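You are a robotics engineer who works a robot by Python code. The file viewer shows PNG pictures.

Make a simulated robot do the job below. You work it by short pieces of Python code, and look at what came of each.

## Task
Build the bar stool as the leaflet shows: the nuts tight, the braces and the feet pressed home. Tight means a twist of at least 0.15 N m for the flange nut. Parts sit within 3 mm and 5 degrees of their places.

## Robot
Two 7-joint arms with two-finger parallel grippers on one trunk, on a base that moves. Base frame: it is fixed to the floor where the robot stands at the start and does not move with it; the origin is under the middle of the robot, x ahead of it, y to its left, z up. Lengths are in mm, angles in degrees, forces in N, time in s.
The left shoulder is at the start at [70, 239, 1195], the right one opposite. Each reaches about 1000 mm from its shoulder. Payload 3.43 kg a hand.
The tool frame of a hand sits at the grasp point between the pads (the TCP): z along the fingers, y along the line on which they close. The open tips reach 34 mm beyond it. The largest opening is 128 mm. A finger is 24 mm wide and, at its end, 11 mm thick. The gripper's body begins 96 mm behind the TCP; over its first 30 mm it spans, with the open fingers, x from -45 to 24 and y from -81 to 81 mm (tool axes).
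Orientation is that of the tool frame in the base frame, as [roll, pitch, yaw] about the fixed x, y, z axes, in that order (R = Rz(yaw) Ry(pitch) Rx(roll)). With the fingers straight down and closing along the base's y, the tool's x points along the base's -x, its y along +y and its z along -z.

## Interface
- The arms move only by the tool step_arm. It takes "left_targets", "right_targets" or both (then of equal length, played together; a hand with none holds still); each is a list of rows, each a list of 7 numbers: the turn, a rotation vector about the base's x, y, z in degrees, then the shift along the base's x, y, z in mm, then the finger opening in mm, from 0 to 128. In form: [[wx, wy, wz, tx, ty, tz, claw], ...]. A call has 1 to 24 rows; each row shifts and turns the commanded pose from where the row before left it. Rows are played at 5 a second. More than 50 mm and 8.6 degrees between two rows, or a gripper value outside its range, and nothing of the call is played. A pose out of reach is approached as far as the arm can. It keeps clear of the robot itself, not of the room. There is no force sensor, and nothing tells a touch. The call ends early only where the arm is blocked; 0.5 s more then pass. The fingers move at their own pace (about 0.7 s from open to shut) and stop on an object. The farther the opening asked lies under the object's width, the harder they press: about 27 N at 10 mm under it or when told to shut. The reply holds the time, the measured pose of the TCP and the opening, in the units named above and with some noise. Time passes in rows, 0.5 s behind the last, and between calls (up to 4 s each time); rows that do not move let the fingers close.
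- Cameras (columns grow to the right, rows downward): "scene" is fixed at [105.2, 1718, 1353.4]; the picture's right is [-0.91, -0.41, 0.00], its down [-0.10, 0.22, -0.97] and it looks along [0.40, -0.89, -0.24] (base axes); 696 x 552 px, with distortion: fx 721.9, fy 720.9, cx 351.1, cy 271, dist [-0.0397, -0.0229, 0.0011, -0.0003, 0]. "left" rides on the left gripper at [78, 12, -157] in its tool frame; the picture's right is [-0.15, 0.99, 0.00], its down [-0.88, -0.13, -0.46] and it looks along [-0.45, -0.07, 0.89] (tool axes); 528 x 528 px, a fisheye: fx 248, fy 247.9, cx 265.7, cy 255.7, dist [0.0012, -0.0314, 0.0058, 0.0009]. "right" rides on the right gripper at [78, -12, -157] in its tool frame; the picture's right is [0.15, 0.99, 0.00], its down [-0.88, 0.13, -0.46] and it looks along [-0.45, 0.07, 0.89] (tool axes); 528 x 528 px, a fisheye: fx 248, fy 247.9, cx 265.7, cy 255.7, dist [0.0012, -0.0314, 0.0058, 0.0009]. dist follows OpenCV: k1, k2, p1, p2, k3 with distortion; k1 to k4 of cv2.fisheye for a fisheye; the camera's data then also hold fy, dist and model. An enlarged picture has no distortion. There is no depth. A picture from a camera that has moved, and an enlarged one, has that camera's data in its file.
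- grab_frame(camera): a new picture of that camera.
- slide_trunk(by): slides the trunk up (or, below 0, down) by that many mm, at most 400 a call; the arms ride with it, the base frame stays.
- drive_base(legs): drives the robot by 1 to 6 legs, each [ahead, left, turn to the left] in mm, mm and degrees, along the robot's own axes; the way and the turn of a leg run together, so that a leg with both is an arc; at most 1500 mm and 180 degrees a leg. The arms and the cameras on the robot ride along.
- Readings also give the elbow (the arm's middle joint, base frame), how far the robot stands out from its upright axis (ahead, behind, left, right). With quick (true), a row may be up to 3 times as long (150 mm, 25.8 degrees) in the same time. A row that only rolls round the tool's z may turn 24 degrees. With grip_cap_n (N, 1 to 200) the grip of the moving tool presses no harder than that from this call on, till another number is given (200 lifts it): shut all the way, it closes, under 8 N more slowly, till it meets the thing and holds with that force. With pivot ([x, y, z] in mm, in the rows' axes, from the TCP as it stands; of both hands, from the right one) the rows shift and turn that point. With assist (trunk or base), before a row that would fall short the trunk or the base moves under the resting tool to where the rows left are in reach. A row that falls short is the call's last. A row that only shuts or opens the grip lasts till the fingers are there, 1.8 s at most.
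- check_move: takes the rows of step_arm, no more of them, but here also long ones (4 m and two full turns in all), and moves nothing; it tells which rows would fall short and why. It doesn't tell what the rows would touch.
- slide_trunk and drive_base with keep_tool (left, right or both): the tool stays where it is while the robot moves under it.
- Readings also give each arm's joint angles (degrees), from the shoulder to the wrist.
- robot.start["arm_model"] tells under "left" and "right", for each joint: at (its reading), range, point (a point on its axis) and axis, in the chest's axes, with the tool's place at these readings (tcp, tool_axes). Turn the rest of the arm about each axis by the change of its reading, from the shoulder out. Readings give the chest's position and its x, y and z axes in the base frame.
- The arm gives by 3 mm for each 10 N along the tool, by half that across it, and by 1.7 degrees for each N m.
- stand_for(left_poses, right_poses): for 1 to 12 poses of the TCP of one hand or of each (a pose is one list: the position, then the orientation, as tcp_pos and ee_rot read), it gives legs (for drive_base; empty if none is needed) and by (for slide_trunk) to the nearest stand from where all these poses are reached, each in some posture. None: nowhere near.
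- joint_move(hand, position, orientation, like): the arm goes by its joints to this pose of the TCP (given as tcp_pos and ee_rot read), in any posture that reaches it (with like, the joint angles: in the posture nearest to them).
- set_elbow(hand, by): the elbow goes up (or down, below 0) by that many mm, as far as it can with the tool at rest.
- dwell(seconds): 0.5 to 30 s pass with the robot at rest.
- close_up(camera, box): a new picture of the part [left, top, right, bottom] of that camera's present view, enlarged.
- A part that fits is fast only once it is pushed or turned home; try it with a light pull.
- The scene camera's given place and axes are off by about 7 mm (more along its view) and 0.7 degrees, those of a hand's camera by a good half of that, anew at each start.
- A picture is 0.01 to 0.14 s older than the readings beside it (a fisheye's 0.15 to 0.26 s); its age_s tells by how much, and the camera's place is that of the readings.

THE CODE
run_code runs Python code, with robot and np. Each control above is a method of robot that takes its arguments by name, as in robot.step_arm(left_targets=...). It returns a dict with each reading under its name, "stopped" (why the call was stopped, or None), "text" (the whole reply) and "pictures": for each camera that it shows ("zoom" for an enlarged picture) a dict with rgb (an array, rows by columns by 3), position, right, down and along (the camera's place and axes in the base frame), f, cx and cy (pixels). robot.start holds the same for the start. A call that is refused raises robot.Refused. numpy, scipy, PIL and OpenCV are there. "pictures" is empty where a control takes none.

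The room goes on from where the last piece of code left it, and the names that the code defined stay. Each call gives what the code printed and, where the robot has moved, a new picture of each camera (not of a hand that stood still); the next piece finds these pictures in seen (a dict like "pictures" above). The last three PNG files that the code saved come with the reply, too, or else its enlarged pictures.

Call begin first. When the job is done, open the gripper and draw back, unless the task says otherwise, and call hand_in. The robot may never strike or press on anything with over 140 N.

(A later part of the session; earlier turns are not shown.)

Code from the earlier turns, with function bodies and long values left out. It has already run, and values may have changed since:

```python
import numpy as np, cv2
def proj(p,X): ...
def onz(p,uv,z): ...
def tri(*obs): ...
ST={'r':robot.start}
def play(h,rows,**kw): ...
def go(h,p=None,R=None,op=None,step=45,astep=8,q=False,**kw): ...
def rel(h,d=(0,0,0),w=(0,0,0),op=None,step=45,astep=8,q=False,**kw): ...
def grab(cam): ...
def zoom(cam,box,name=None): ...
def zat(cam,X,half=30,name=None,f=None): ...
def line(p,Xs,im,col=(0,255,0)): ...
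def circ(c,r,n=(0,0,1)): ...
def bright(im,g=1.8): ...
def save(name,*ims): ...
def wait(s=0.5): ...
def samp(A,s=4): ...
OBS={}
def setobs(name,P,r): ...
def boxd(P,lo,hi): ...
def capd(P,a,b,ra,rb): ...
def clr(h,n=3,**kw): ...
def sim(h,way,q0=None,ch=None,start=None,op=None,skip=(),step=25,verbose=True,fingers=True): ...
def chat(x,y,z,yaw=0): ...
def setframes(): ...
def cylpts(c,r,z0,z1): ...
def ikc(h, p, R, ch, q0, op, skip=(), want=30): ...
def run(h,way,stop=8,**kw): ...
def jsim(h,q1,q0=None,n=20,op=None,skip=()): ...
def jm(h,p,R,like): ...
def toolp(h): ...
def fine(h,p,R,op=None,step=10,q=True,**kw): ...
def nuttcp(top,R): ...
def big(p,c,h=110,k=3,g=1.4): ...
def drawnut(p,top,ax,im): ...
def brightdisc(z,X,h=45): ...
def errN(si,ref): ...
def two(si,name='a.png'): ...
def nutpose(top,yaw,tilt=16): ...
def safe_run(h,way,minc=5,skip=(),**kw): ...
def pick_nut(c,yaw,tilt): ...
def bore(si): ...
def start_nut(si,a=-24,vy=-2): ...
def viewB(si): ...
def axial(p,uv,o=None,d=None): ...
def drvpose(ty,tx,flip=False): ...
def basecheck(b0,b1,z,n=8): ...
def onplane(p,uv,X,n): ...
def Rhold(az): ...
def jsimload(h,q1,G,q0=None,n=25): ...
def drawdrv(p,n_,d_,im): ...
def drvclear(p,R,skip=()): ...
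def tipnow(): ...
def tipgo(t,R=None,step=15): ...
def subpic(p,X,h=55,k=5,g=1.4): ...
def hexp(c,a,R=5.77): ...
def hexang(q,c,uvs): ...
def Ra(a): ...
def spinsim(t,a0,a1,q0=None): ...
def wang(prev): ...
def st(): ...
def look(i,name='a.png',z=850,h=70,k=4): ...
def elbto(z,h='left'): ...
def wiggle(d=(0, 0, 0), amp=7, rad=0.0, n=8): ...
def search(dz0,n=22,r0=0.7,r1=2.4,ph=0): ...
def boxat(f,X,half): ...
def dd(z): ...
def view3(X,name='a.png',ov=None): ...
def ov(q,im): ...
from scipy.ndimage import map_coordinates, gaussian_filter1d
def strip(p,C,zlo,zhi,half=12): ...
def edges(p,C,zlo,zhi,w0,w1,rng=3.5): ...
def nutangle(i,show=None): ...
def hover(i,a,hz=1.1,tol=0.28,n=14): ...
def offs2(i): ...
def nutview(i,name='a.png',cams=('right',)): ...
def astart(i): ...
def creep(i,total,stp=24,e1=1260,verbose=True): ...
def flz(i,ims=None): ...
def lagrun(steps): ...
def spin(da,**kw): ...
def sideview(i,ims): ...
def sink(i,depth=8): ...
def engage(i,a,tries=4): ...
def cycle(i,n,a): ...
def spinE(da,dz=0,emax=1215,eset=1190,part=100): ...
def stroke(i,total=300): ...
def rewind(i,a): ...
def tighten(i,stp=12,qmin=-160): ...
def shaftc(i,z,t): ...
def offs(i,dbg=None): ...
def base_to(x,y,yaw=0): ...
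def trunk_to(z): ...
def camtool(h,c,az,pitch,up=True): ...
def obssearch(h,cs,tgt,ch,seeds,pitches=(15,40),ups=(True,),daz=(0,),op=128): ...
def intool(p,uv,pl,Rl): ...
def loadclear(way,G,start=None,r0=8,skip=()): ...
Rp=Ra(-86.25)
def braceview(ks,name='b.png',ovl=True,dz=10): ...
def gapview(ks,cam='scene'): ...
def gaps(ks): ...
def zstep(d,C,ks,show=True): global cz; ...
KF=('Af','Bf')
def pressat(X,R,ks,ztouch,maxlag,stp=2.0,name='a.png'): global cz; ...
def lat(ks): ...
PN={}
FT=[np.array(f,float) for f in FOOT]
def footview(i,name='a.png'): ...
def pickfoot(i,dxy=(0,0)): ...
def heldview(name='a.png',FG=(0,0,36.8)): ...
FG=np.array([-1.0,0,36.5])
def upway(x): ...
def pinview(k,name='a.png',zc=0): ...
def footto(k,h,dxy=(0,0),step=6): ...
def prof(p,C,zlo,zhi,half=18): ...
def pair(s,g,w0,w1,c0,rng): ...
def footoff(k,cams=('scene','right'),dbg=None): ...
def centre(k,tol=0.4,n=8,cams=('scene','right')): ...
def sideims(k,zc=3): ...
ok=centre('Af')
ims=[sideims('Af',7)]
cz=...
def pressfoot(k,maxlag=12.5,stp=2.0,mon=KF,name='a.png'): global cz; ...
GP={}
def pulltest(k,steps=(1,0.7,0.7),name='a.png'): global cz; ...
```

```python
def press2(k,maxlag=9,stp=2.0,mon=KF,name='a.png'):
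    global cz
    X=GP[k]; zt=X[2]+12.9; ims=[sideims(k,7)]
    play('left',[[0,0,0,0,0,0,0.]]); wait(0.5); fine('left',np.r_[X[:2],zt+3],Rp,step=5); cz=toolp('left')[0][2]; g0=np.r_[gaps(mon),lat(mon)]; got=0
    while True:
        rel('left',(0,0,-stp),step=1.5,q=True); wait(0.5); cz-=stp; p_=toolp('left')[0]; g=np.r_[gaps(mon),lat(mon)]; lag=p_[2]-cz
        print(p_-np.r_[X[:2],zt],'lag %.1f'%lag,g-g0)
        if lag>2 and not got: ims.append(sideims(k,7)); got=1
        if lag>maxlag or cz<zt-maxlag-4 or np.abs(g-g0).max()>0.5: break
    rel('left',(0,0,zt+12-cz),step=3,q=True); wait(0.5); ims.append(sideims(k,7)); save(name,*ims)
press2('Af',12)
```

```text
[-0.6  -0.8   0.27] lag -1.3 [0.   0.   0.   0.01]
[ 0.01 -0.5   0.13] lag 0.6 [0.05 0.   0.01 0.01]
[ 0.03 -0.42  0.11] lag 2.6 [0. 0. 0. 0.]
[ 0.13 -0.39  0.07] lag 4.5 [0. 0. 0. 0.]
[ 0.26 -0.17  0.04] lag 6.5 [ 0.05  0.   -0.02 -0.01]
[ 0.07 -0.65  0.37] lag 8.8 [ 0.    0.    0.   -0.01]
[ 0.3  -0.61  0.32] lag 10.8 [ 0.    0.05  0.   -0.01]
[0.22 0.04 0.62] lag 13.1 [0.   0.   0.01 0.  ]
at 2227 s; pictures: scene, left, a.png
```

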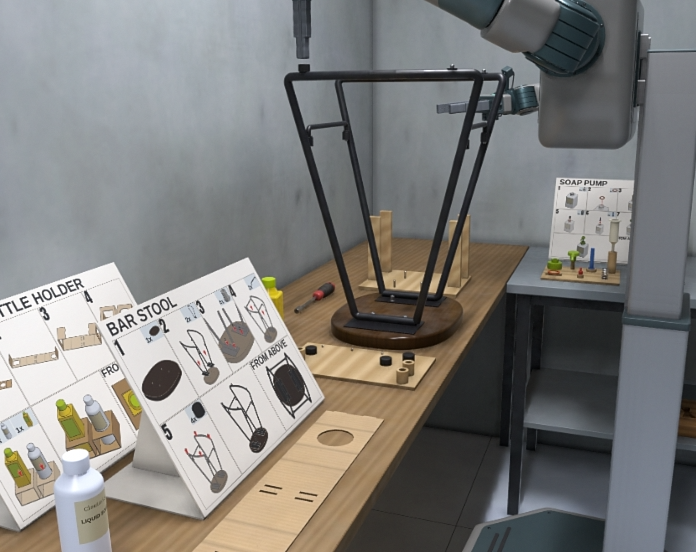

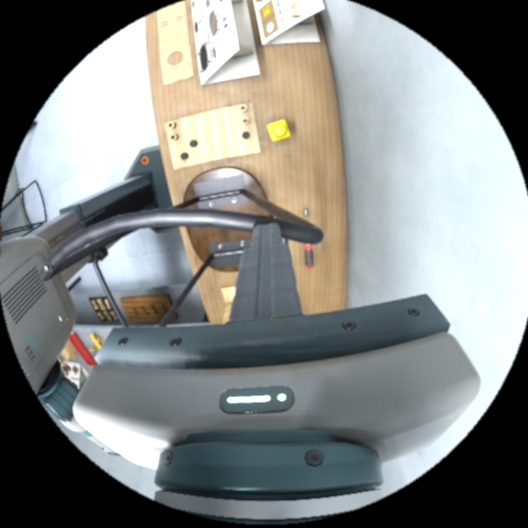

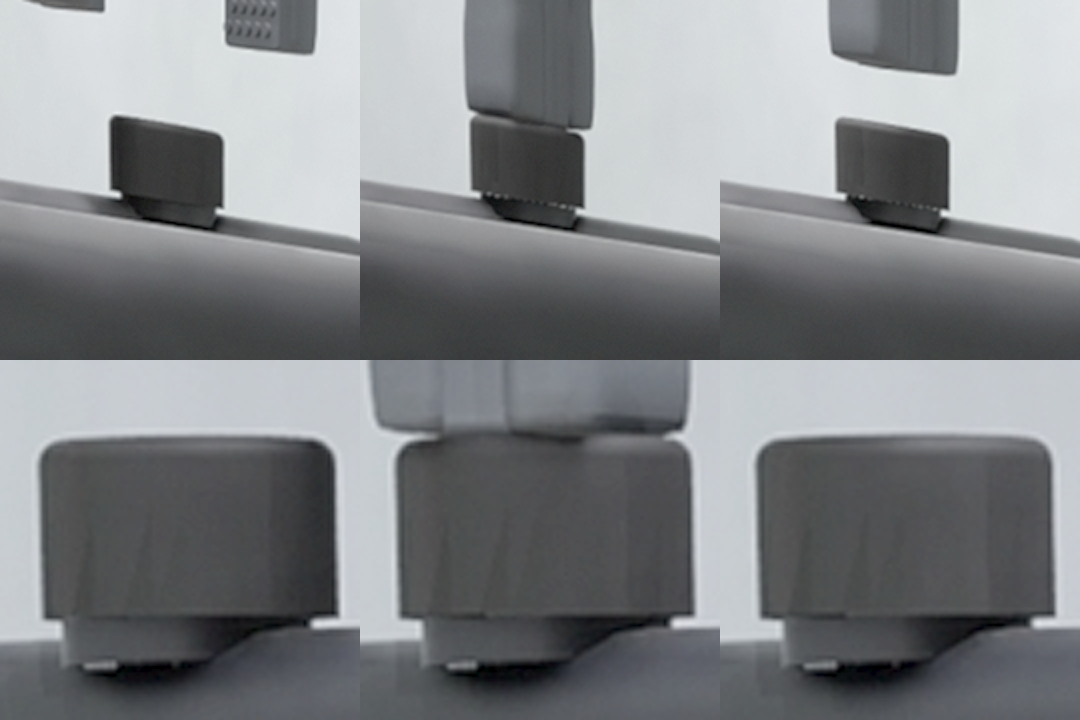

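```python
def softpull(k,name='a.png',cap=2):
    play('left',[[0,0,0,0,0,0,36.]]); wait(0.5); tgt=GP[k]+[0,0,0.5]; e=fine('left',tgt,Rp,step=6)
    if np.hypot(*e[:2])>0.9: rel('left',(-e[0],-e[1],0),q=True); wait(0.5)
    play('left',[[0,0,0,0,0,0,30.]]); play('left',[[0,0,0,0,0,0,0.]],grip_cap_n=cap); wait(1.5); op=ST['r']['left_opening']; ims=[sideims(k,7)]
    rel('left',(0,0,4),step=1,q=True); wait(0.5); ims.append(sideims(k,7)); print('op',op,ST['r']['left_opening'],toolp('left')[0]-tgt)
    play('left',[[0,0,0,0,0,0,42.]],grip_cap_n=200); wait(0.5); rel('left',(0,0,30),step=10,q=True); wait(0.5); ims.append(sideims(k,7)); save(name,*ims)
softpull('Af')
```

```text
op 25.5 25.8 [-0.11 -0.75  3.12]
at 2238 s; pictures: scene, left, a.png
```

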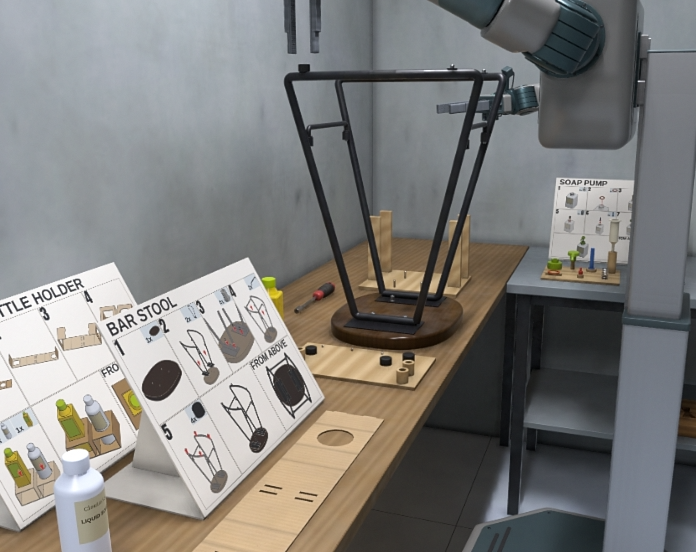

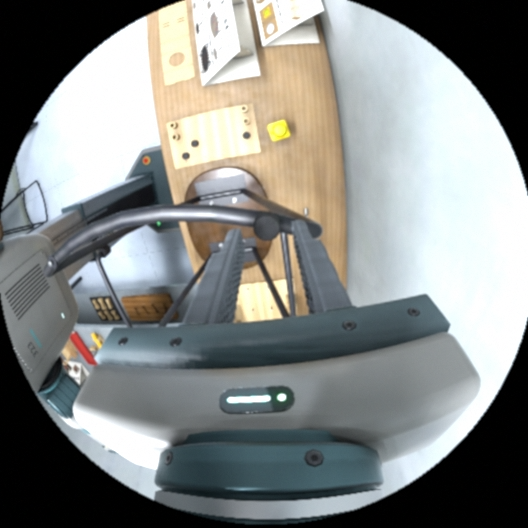

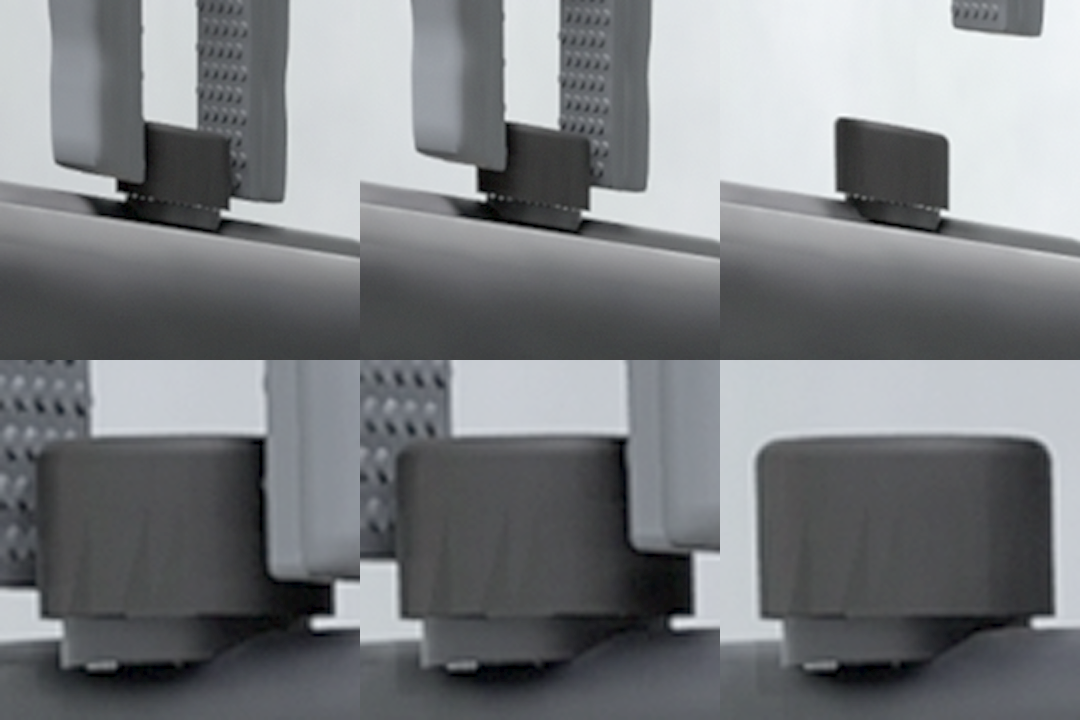

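```python
def footobs(k): setobs('F'+k,samp([PN[k]-[0,0,5],PN[k]+[0,0,2]]),13)
footobs('Af')
def downway(i): return [([790,440,1500],Rp),([750,490,1420],Rp),([730,490,1200],Rp),([FT[i][0],FT[i][1]+15,1020],Rp),([FT[i][0],FT[i][1],920],Rp)]
rel('left',(0,0,25),q=True)
ok=safe_run('left',downway(3),step=40,op=40); wait(0.5); sim('left',[([FT[3][0],FT[3][1],845],Rp)],op=40,skip=('foot3','table')); ql_,qs_=footview(3)
```

```text
[ 790.  440. 1500.] err 0.0 (42.7, 'tip1', 'FAf') q [ 124.   46.  -95.  100.  117. -105.  -30.] elb [ 587.  691. 1634.]
[ 750.  490. 1420.] err 0.0 (127.2, 'tip-1', 'Atube') q [ 120.   58.  -97.  113.  112. -100.  -29.] elb [ 545.  749. 1583.]
[ 730.  490. 1200.] err 0.0 (123.7, 'bump', 'Atube') q [ 101.   62. -107.  125.   90.  -81.  -24.] elb [ 546.  769. 1490.]
[ 819.09  414.05 1020.  ] err 0.0 (50.4, 'tip1', 'bottle') q [  82.   42. -111.  102.   78.  -66.  -23.] elb [ 653.  671. 1401.]
[819.09 399.05 920.  ] err 0.0 (43.2, 'body', 'bottle') q [  73.   37. -113.   92.   73.  -58.  -23.] elb [ 663.  636. 1341.]
at [ 788.6  438.  1500.2] q [ 124.   46.  -95.  100.  118. -105.  -29.] elb [ 588.  692. 1634.] [(123.1, 'tip-1', 'Atube'), (129.2, 'tip1', 'Atube')]
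at [ 749.9  492.5 1420.2] q [ 120.   58.  -97.  114.  112. -101.  -29.] elb [ 546.  754. 1586.] [(158.0, 'fin-1', 'Atube'), (158.7, 'tip-1', 'Atube')]
at [ 732.6  490.  1199.2] q [ 100.   62. -107.  125.   89.  -81.  -23.] elb [ 546.  771. 1490.] [(122.3, 'wrist', 'Atube'), (130.1, 'neck', 'Atube')]
at [ 816.1  414.4 1020.3] q [  83.   43. -112.  103.   78.  -66.  -22.] elb [ 654.  675. 1406.] [(53.3, 'tip1', 'bottle'), (58.1, 'fin1', 'bottle')]
at [819.7 399.2 920.6] q [  74.   37. -113.   92.   73.  -58.  -23.] elb [ 662.  639. 1343.] [(42.4, 'fin1', 'bottle'), (43.1, 'body', 'bottle')]
[819.09 399.05 845.  ] err 0.0 (13.3, 'body', 'bottle') q [  66.   32. -114.   81.   72.  -52.  -26.] elb [ 662.  608. 1295.]
at 2247 s; pictures: scene, left, a.png
```

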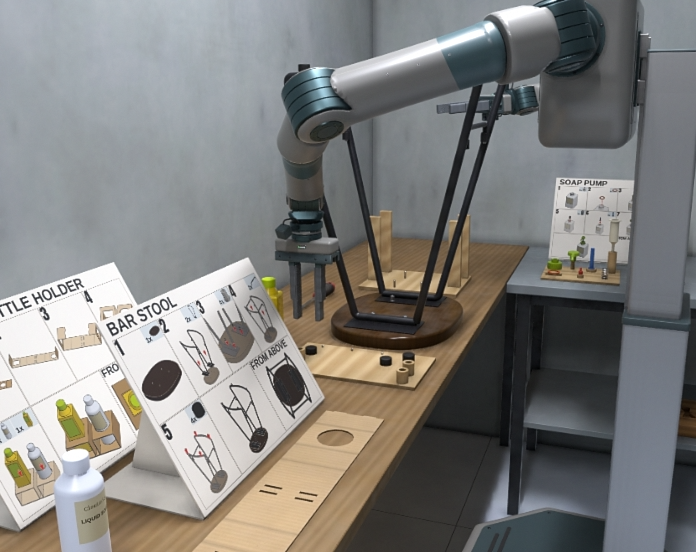

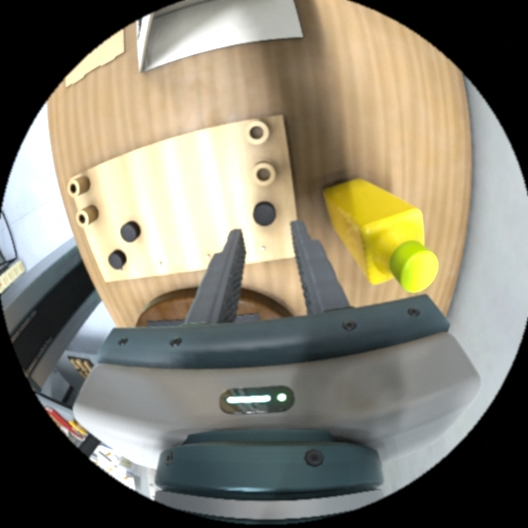

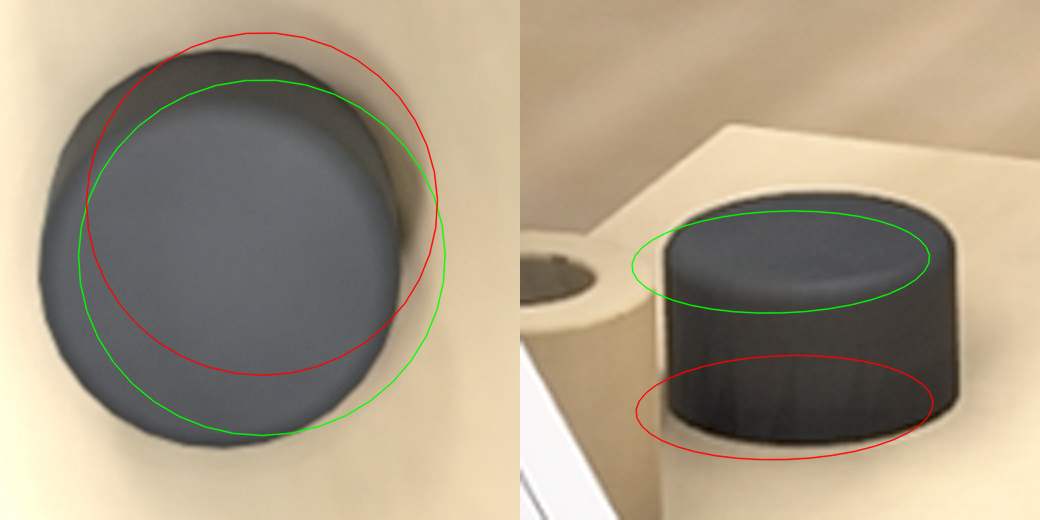

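```python
X=onz(ql_,(220,271),822); print(X,X-FT[3]); FT[3]=X
fl=grab('left'); fs=grab('scene'); zl=zoom('left',[310,160,450,300]); zs=zoom('scene',[240,262,320,335])
P=OBS['bottle'][0]; print(P.min(0),P.max(0),OBS['bottle'][1])
pl,Rl=toolp('left'); edge=np.array([X[0]+81,X[1],0])
ims=[]
for q in (zl,zs):
    im=q['rgb'].copy()
    for zz,c in ((802,(255,0,0)),(941,(0,0,255)),(975,(0,160,0))): line(q,[[X[0]+70,X[1]-45,zz],[X[0]+70,X[1]+24,zz]],im,c)
    ims.append(im)
save('a.png',*ims)
```

```text
[816.15 398.87 822.  ] [-2.95 -0.17  4.5 ]
[900. 365. 800.] [970. 440. 975.] 0
at 2247 s; pictures: a.png
```

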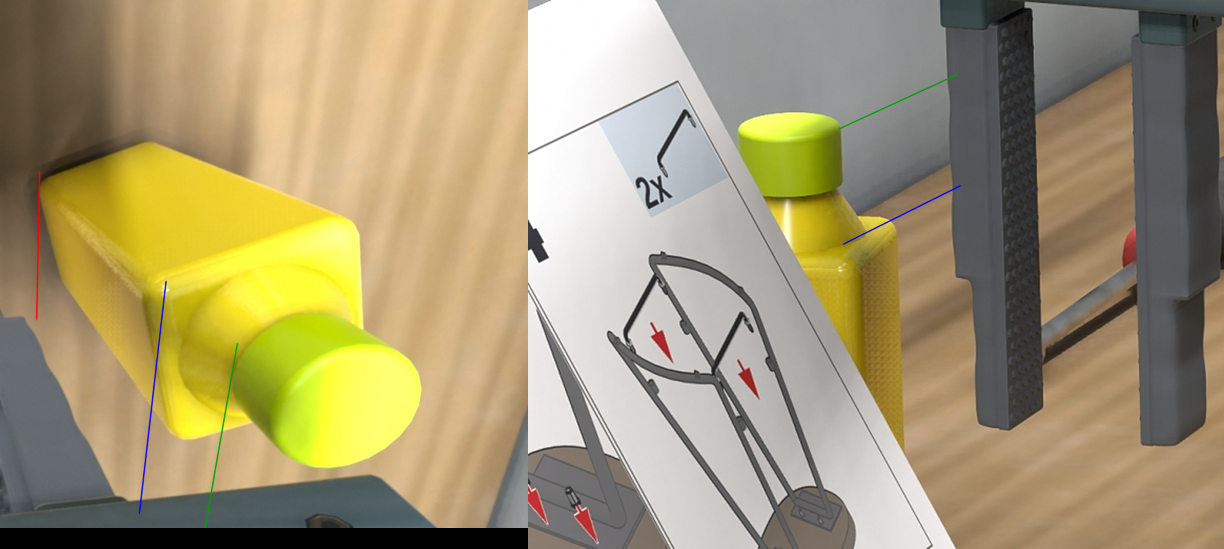

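```python
print('cap',tri((zl,(348,405)),(zs,(262,121))))
for uv in [(305,262),(368,222),(340,240)]:
    for ul in [(158,283),(180,436)]: print(uv,ul,tri((zl,ul),(zs,uv)))
print(onz(zl,[(42,183),(150,143)],802))
xy=onz(zl,(42,183),802)
for zz in (915,920,925,930,935): print(zz,onz(zl,[(156,283),(180,436),(354,218)],zz).round(0).tolist())
```

```text
cap (array([913.37, 404.28, 970.14]), array([0.04, 0.04]))
(305, 262) (158, 283) (array([888.9 , 420.54, 934.38]), array([1.82, 1.82]))
(305, 262) (180, 436) (array([913.67, 366.11, 917.26]), array([8.46, 8.46]))
(368, 222) (158, 283) (array([874.98, 423.59, 949.77]), array([6.17, 6.17]))
(368, 222) (180, 436) (array([897.65, 373.59, 933.57]), array([0.55, 0.55]))
(340, 240) (158, 283) (array([881.2 , 422.17, 942.84]), array([2.64, 2.64]))
(340, 240) (180, 436) (array([904.83, 370.12, 926.2 ]), array([3.43, 3.43]))
[[887.47 417.62 802.  ]
 [932.1  430.28 802.  ]]
915 [[895.0, 412.0, 915.0], [907.0, 361.0, 915.0], [944.0, 426.0, 915.0]]
920 [[893.0, 414.0, 920.0], [905.0, 364.0, 920.0], [941.0, 428.0, 920.0]]
925 [[891.0, 416.0, 925.0], [902.0, 368.0, 925.0], [937.0, 429.0, 925.0]]
930 [[888.0, 418.0, 930.0], [900.0, 371.0, 930.0], [934.0, 431.0, 930.0]]
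935 [[886.0, 420.0, 935.0], [897.0, 375.0, 935.0], [930.0, 432.0, 935.0]]
at 2247 s; pictures: none, as the robot has not moved
```

```python
go('left',[FT[3][0]-1,FT[3][1],878],Rp,op=38,step=10); wait(0.5); pl,Rl=toolp('left')
zs=zoom('scene',[240,240,360,340]); im=zs['rgb'].copy()
bx=[pl+Rl@np.array(v) for v in [(24,66,-96),(-24,66,-96),(-24,-66,-96),(24,-66,-96),(24,66,-96)]]
line(zs,bx,im,(255,0,0)); line(zs,circ([913.4,404.3,970],17.5),im,(0,0,255))
zr=zat('right',[880,400,960],40); im2=zr['rgb'].copy(); line(zr,bx,im2,(255,0,0)); line(zr,circ([913.4,404.3,970],17.5),im2,(0,0,255)); save('a.png',im,im2)
```

```text
left [816.9 398.7 877.6] [-179.7   -0.1   94. ] op 38.2 q [  69.3   34.7 -113.1   87.7   71.1  -55.8  -23.6] elb [ 659.9  627.3 1312.8] t 2248.9
at 2249 s; pictures: scene, left, a.png
```

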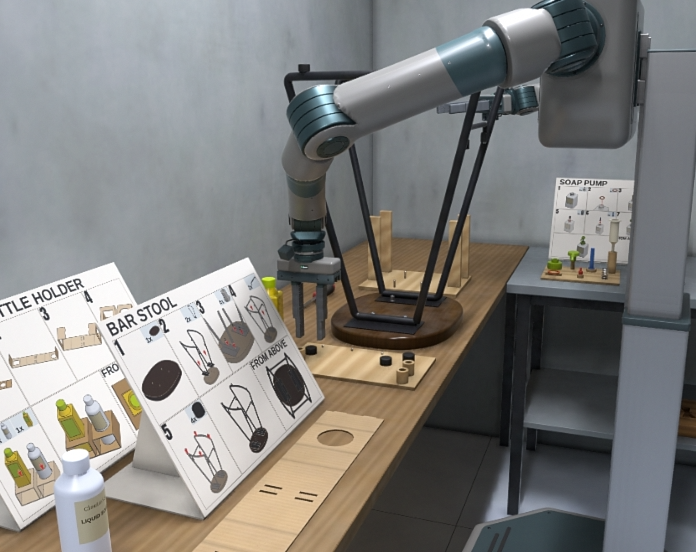

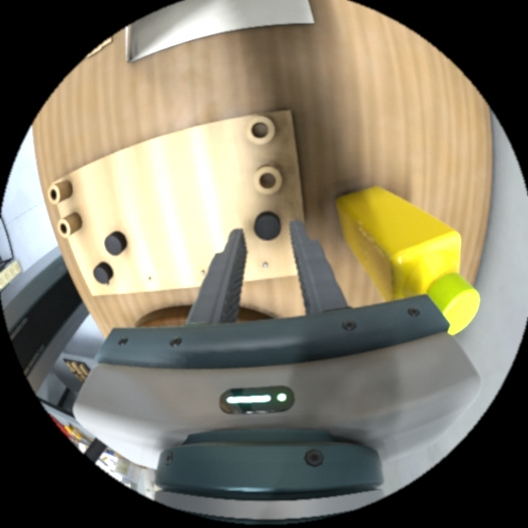

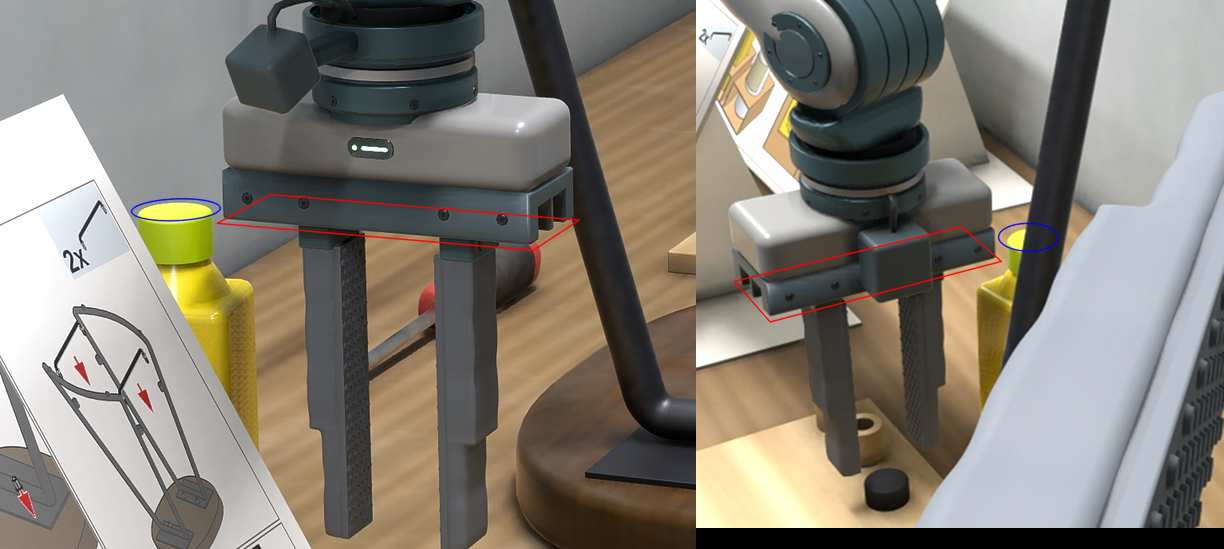

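```python
pickfoot(3,(0,-0.3)); rel('left',(-15,0,40),step=20,q=True); wait(0.5); hv=heldview(FG=(0,0,36.5))
```

```text
grasp err [-0.44 -0.13  0.27]
op 24.8
at 2260 s; pictures: scene, left, a.png
```

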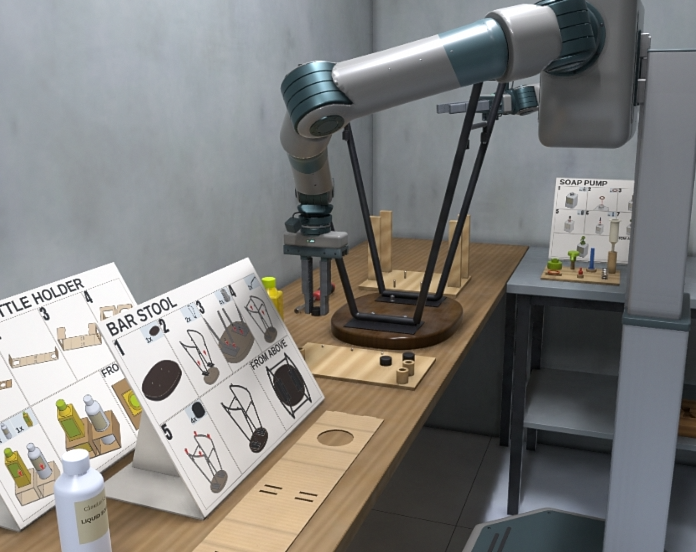

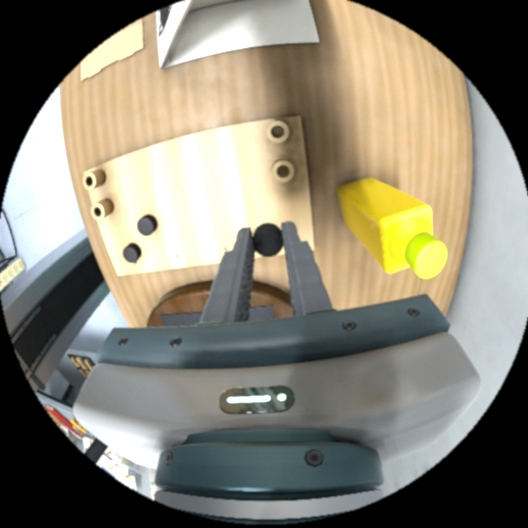

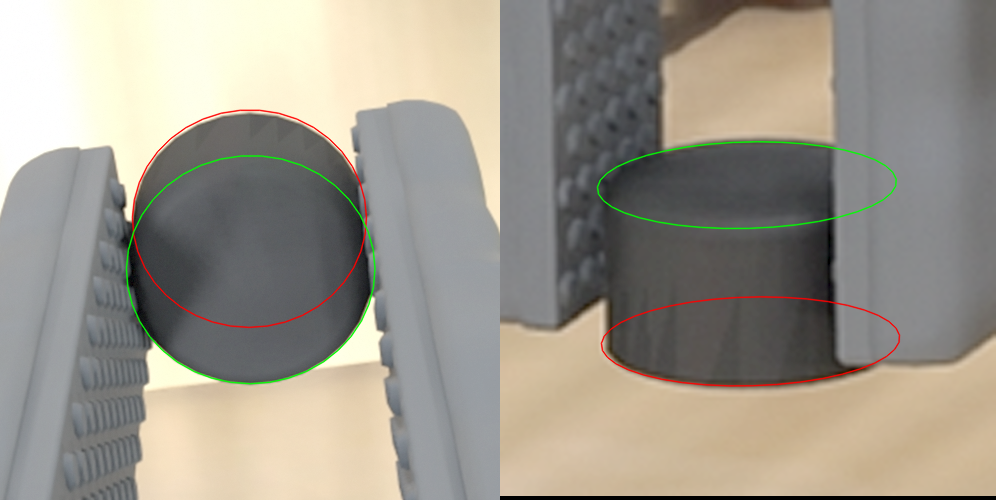

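```python
FG=np.array([-0.3,0,36.7])
ok=safe_run('left',upway(790)+[([800,330,1515],Rp),([860,110,1515],Rp)],step=40)
basecheck((252,169),(252,25),1456,6)
```

```text
[ 790.  430. 1000.] err 0.0 (87.6, 'fin1', 'bottle') q [  80.   45. -113.  105.   74.  -64.  -21.] elb [ 637.  687. 1393.]
[ 730.  490. 1200.] err 0.0 (101.8, 'wrist', 'Atube') q [ 100.   62. -107.  125.   90.  -81.  -24.] elb [ 547.  769. 1492.]
[ 750.  490. 1420.] err 0.0 (123.7, 'bump', 'Atube') q [ 120.   57.  -97.  113.  112. -100.  -29.] elb [ 545.  749. 1584.]
[ 790.  440. 1500.] err 0.0 (126.8, 'tip-1', 'Atube') q [ 124.   46.  -95.  100.  117. -105.  -30.] elb [ 587.  691. 1635.]
[ 800.  330. 1515.] err 0.0 (74.0, 'tip-1', 'Atube') q [ 124.   33.  -94.   95.  120. -102.  -22.] elb [ 633.  612. 1667.]
[ 860.  110. 1515.] err 0.0 (67.9, 'tip1', 'FAf') q [ 121.    3.  -94.   65.  119. -100.  -22.] elb [ 690.  392. 1675.]
at [791.6 427.4 999.2] q [  82.   45. -114.  106.   75.  -64.  -20.] elb [ 643.  689. 1396.] [(91.7, 'fin1', 'bottle'), (96.6, 'tip1', 'bottle')]
at [ 728.3  488.8 1199.7] q [ 102.   62. -108.  126.   90.  -81.  -24.] elb [ 547.  774. 1493.] [(122.6, 'wrist', 'Atube'), (130.5, 'neck', 'Atube')]
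at [ 751.3  494.3 1421.6] q [ 121.   58.  -97.  113.  112. -101.  -30.] elb [ 542.  755. 1580.] [(160.7, 'fin-1', 'Atube'), (161.6, 'tip-1', 'Atube')]
at [ 791.   441.2 1499.4] q [ 125.   46.  -95.  100.  117. -105.  -30.] elb [ 586.  690. 1634.] [(127.7, 'tip-1', 'Atube'), (129.2, 'tip1', 'Atube')]
at [ 798.6  327.5 1514.4] q [ 125.   33.  -94.   96.  121. -102.  -21.] elb [ 630.  614. 1666.] [(73.2, 'tip-1', 'Atube'), (73.4, 'tip1', 'Atube')]
at [ 858.9  108.2 1515.1] q [ 122.    3.  -95.   65.  121. -100.  -22.] elb [ 687.  395. 1678.] [(130.2, 'upper', 'Apin'), (134.7, 'upper', 'Atube')]
[252. 169.] [(138.0, 'upper', 'Apin'), (75.2, 'tip-1', 'Btube')]
[252. 140.] [(120.8, 'upper', 'Apin'), (97.1, 'tip-1', 'Btube')]
[252. 111.] [(104.6, 'upper', 'Atube'), (121.6, 'tip-1', 'Btube')]
[252.  83.] [(89.7, 'upper', 'Atube'), (147.6, 'tip-1', 'Btube')]
[252.  54.] [(78.8, 'upper', 'Atube'), (171.8, 'upper', 'Btube')]
[252.  25.] [(72.9, 'upper', 'Atube'), (188.3, 'upper', 'Btube')]
at 2269 s; pictures: scene, left
```

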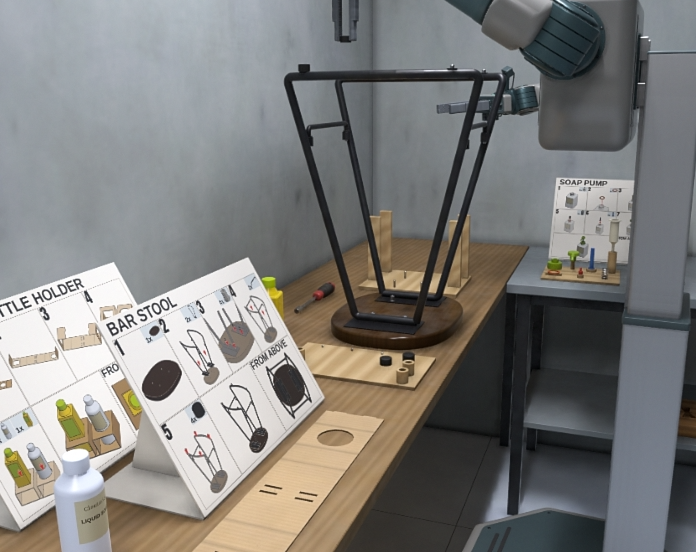

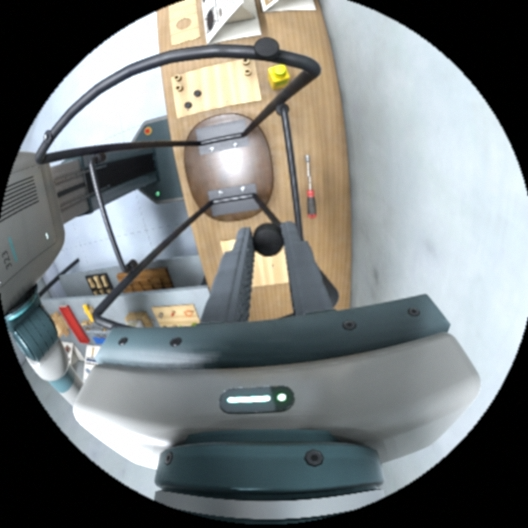

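```python
base_to(247,30); print(clr('left',2),clr('right',1))
ok=safe_run('left',[(PN['Bf']+[0,-8,92],Rp)],step=20); wait(0.5); pv=pinview('Bf')
```

```text
base [241.8, 28.1, -0.3] [246.1, 26.9, 1451.3]
[(69.5, 'upper', 'Atube'), (70.4, 'tip1', 'Bpin')] [(188.6, 'upper', 'Btube')]
[ 896.14  -60.86 1506.3 ] err 0.0 (53.3, 'tip-1', 'Bpin') q [ 119.   -6.  -97.   47.  118. -102.  -32.] elb [ 683.  187. 1655.]
at [ 894.9  -61.7 1506.5] q [ 119.   -6.  -96.   49.  117. -103.  -30.] elb [ 684.  194. 1654.] [(53.5, 'tip-1', 'Bpin'), (53.5, 'tip1', 'Bpin')]
at 2273 s; pictures: scene, right, left, a.png
```

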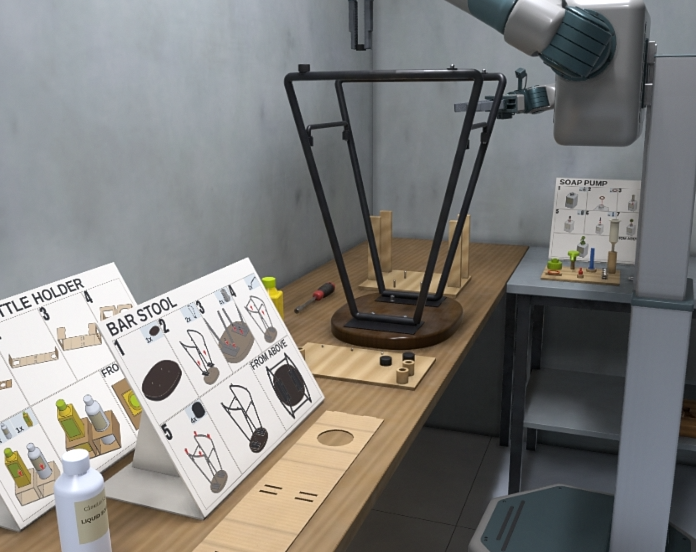

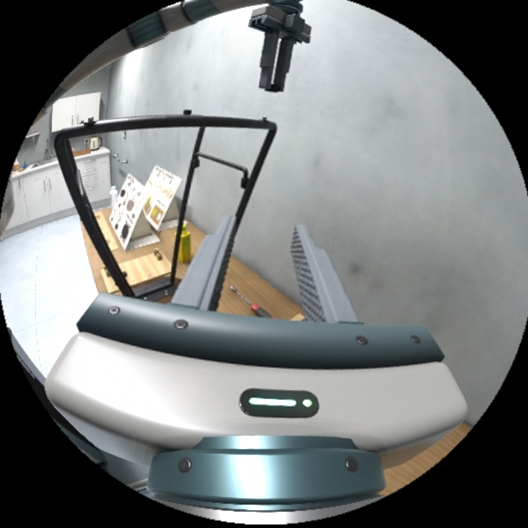

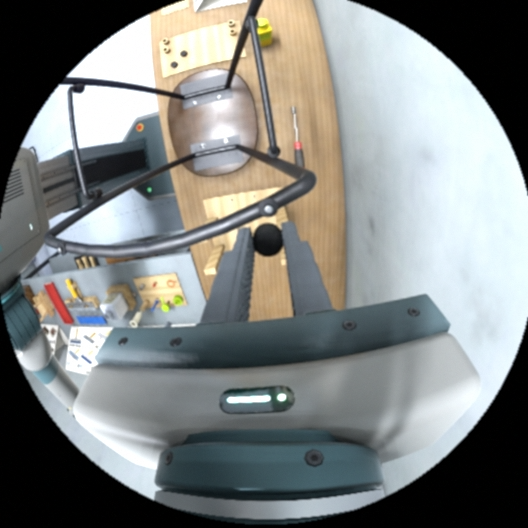

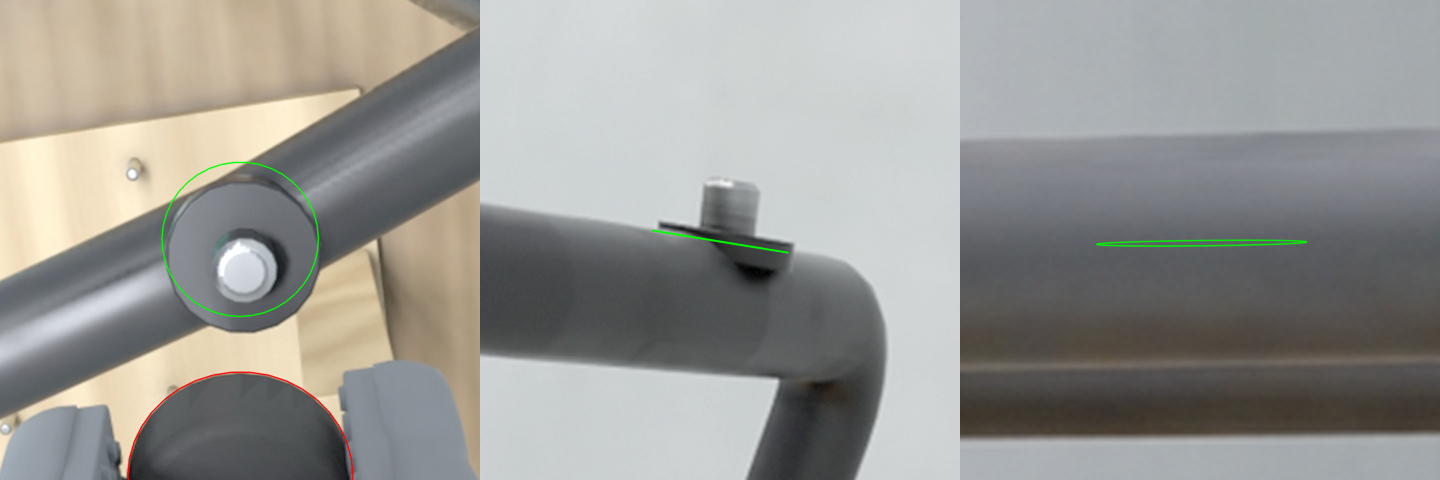

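```python
X=onz(pv['left'],(245,257),1406.9); print(X-PN['Bf']); PN['Bf'][:2]=X[:2]
print(footto('Bf',22,step=12)); pv=pinview('Bf',zc=20)
def washerfit(k,zw=1406.9,r=10.8,arc=75):
    # offset of the held foot's axis from the washer, from the carrying hand's camera
    z=zat('left',np.r_[PN[k][:2],zw],33); pl,Rl=z['tool']; v=z['position'][:2]-PN[k][:2]; a0=np.arctan2(v[1],v[0]); th=a0+np.radians(np.linspace(-arc,arc,41)); U=np.c_[np.cos(th),np.sin(th),0*th]
    G=cv2.GaussianBlur(np.sqrt(z['rgb'].astype(float)).mean(2),(0,0),0.8); gm=np.hypot(cv2.Sobel(G,cv2.CV_64F,1,0),cv2.Sobel(G,cv2.CV_64F,0,1))**0.5; best=(-1,)
    for dx in np.arange(-3,3,0.1):
        for dy in np.arange(-3,3,0.1):
            uv=proj(z,np.r_[PN[k][:2]+[dx,dy],zw]+U*r); sc=map_coordinates(gm,[uv[:,1],uv[:,0]],order=1).mean()
            if sc>best[0]: best=(sc,dx,dy)
    c=np.r_[PN[k][:2]+best[1:],zw]; im=bright(z['rgb'],1.6); line(z,c+U*r,im)
    return (pl+Rl@FG-c),im
o,im=washerfit('Bf'); print(o); save('b.png',im)
```

```text
[ 0.56 -2.45 -7.4 ]
[1.35 1.85 0.15]
[ 1.56  1.99 29.55]
at 2276 s; pictures: scene, left, a.png, b.png
```

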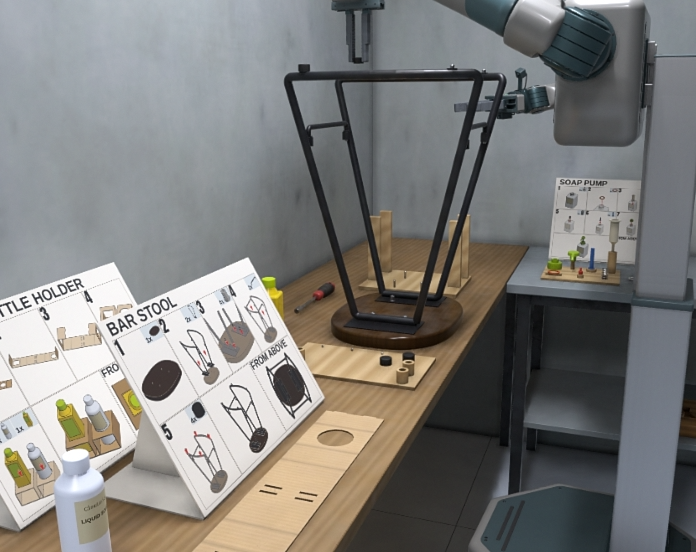

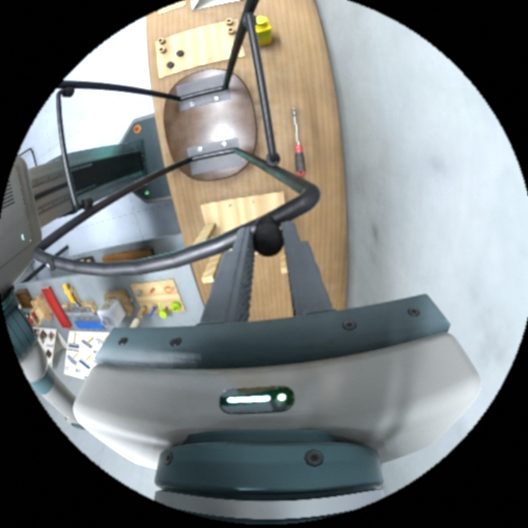

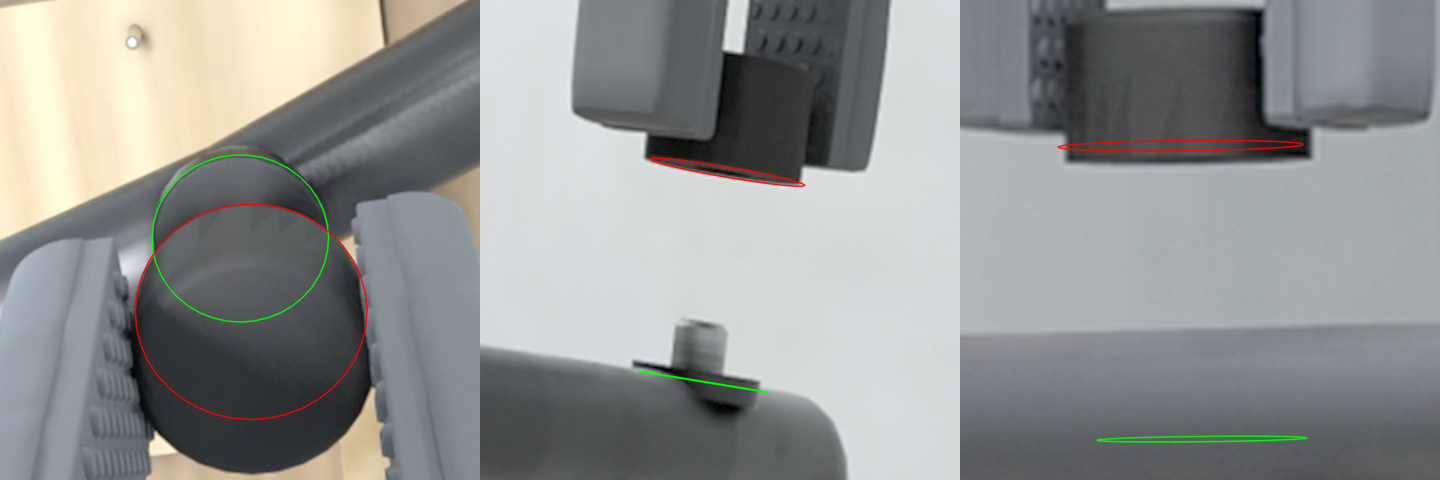

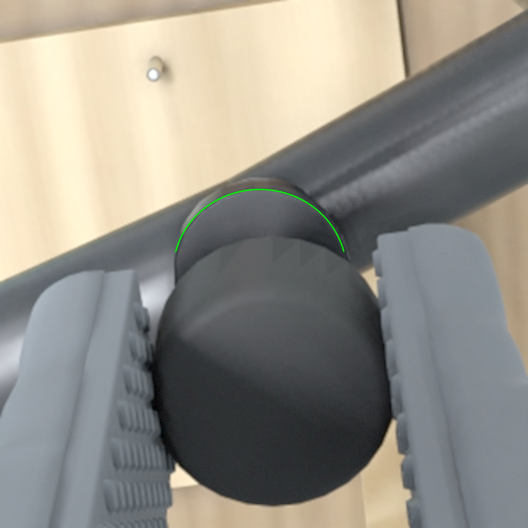

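```python
_footoff=footoff; CP={'Bf':0.7}
def footoff(k,cams=('scene','right'),dbg=None):
    if k not in CP: return _footoff(k,cams,dbg)
    z=zat('scene',PN[k],44); pl,Rl=toolp('left'); zb=(pl+Rl@FG)[2]-1.2
    s,e,I=strip(z,PN[k],zb+9,zb+12.5,half=18); g=gaussian_filter1d(I.mean((0,2)),1.5,order=1); m=(s>-16.5)&(s<-9); w=np.clip(-g[m],0,None)**6; cf=(s[m]*w).sum()/w.sum()+12.75
    z=zat('right',PN[k],33); s2,e2,I2=strip(z,PN[k],PN[k][2]-6,PN[k][2]+12,half=18); zz=np.arange(PN[k][2]-6,PN[k][2]+12,0.3); G=I2.mean(2)
    sc,cp,wp=max(pair(s2,gaussian_filter1d(G[(zz>z0)&(zz<z0+2.5)].mean(0),1.5,order=1),8.3,9.0,0,5)+(z0,) for z0 in PN[k][2]+np.array([-5.5,-4,-2.5]))[:3]
    col=G[:,(np.abs(s2-cp)>6.5)&(np.abs(s2-cp)<9)].mean(1); zb2=zz[np.argmin(gaussian_filter1d(col,1,order=1))]
    sc2,cf2,wf=pair(s2,gaussian_filter1d(G[(zz>zb2+0.5)&(zz<zb2+1.8)].mean(0),1.5,order=1),25.0,26.2,cp,4.5)
    if dbg is not None:
        for I_,xs in ((I,[cf-12.75]),(I2,[cp-wp/2,cp+wp/2,cf2-wf/2,cf2+wf/2])):
            im=cv2.resize(np.clip(I_[::-1]*16,0,255).astype(np.uint8),None,fx=2,fy=6)
            for x in xs: im[::4,int((x+18)*20+.5)]=(255,0,0)
            dbg.append(im)
    return np.linalg.solve(np.array([e,e2]),[cf-CP[k],cf2-cp]),np.array([CP[k],cf,25.5,zb-PN[k][2],cp,cf2,wf,zb2-PN[k][2]])
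rel('left',(-1.5,-1.6,-12),step=6,q=True); wait(0.5); pl,Rl=toolp('left'); rel('left',(0,0,PN['Bf'][2]+2.8-(pl+Rl@FG)[2]),step=4,q=True); wait(0.5)
dbg=[]; print(footoff('Bf',dbg=dbg)); save('b.png',np.vstack(dbg)); pv=pinview('Bf',zc=7)
```

```text
(array([0.97, 3.57]), array([ 0.7 , -1.63, 25.5 ,  0.64, -1.2 , -2.7 , 25.6 ,  1.2 ]))
at 2279 s; pictures: scene, left, b.png, a.png
```

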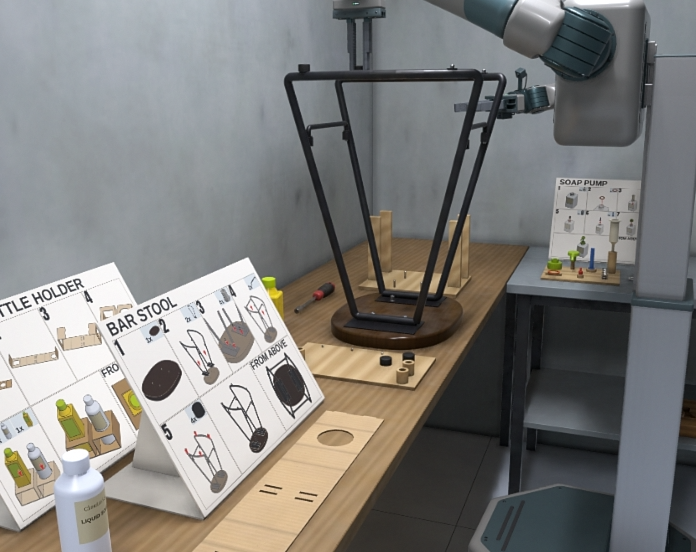

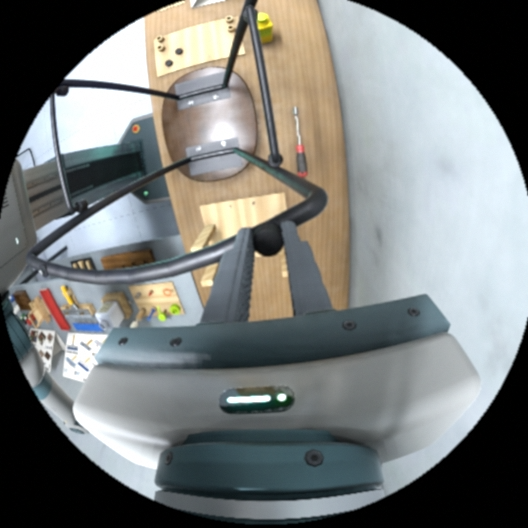

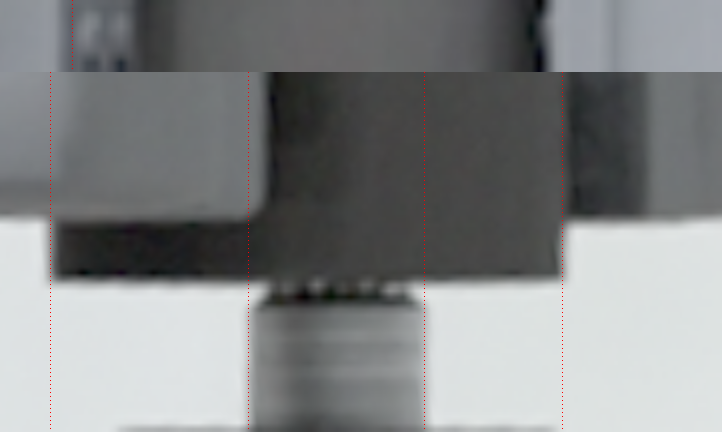

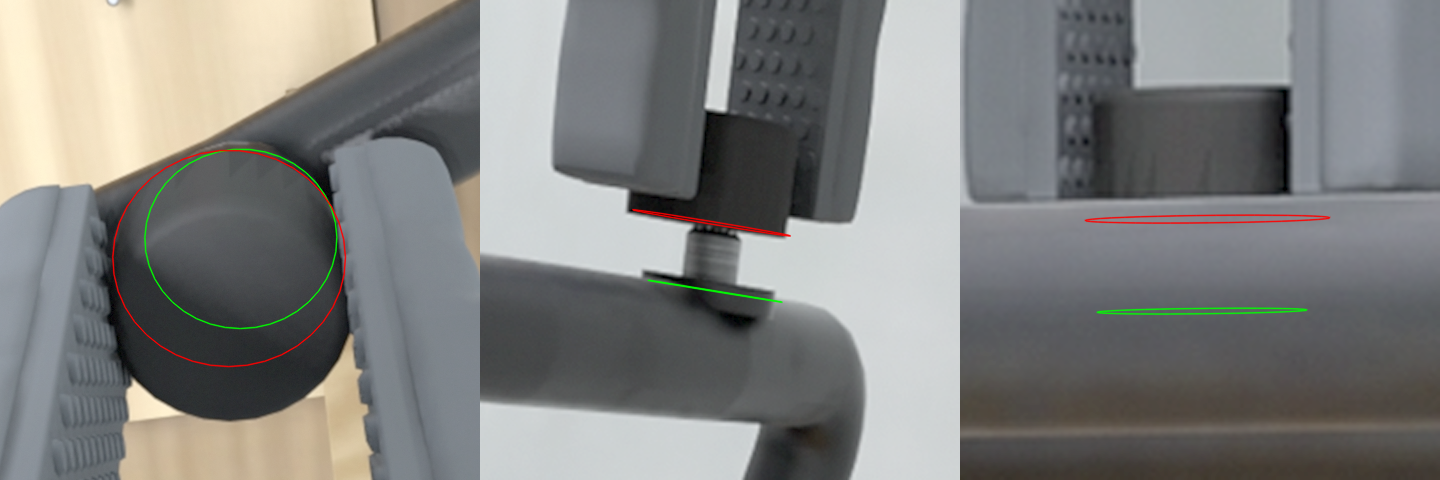

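```python
CP['Bf']=0.7-3.1
rel('left',(1.2,-0.85,0.9),q=True); wait(0.5)
def centre(k,tol=0.45,n=8):
    es=[]; cx=np.zeros(2)
    for j in range(n):
        o,inf=footoff(k); print('  ',o,inf)
        if np.hypot(*o)<tol: return True
        if np.hypot(*o)>5: return False
        es.append(o-cx); d=-(np.mean(es[-3:],0)+cx); dz=np.clip(1.3-inf[3],-1,1)
        rel('left',np.r_[d,dz],q=True); wait(0.5); cx=cx+d
    return False
def seatfoot(k,name='a.png'):
    global cz
    ims=[sideims(k,7)]; cz=toolp('left')[0][2]; p_,R_=toolp('left'); tot=(p_+R_@FG)[2]-PN[k][2]+6.6+1.0
    for d in (-5,-(tot-5)/2,-(tot-5)/2):
        rel('left',(0,0,d),step=5,q=True); wait(0.5); cz+=d; p_,R_=toolp('left'); print(p_+R_@FG-PN[k],'lag %.1f'%(p_[2]-cz)); ims.append(sideims(k,7))
        if p_[2]-cz>2.6: break
    save(name,*ims)
if centre('Bf'): seatfoot('Bf')
```

```text
[-0.58 -0.79] [-2.4  -1.55 25.5   2.04 -1.3  -1.25 25.7   3.  ]
   [ 0.26 -0.78] [-2.4  -2.33 25.5   1.08 -1.4  -0.7  25.6   1.8 ]
   [-1.24 -2.  ] [-2.4  -0.46 25.5   1.09 -1.35 -1.05 25.5   1.8 ]
   [-0.71 -1.35] [-2.4  -1.21 25.5   0.93 -1.25 -0.95 25.5   1.8 ]
   [-0.85 -0.88] [-2.4  -1.27 25.5   2.36 -1.25 -1.35 25.5   2.7 ]
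   [-0.25  0.16] [-2.4  -2.23 25.5   1.39 -1.35 -1.65 25.5   1.8 ]
[0.75 2.49 0.23] lag 2.6
at 2286 s; pictures: scene, a.png
```

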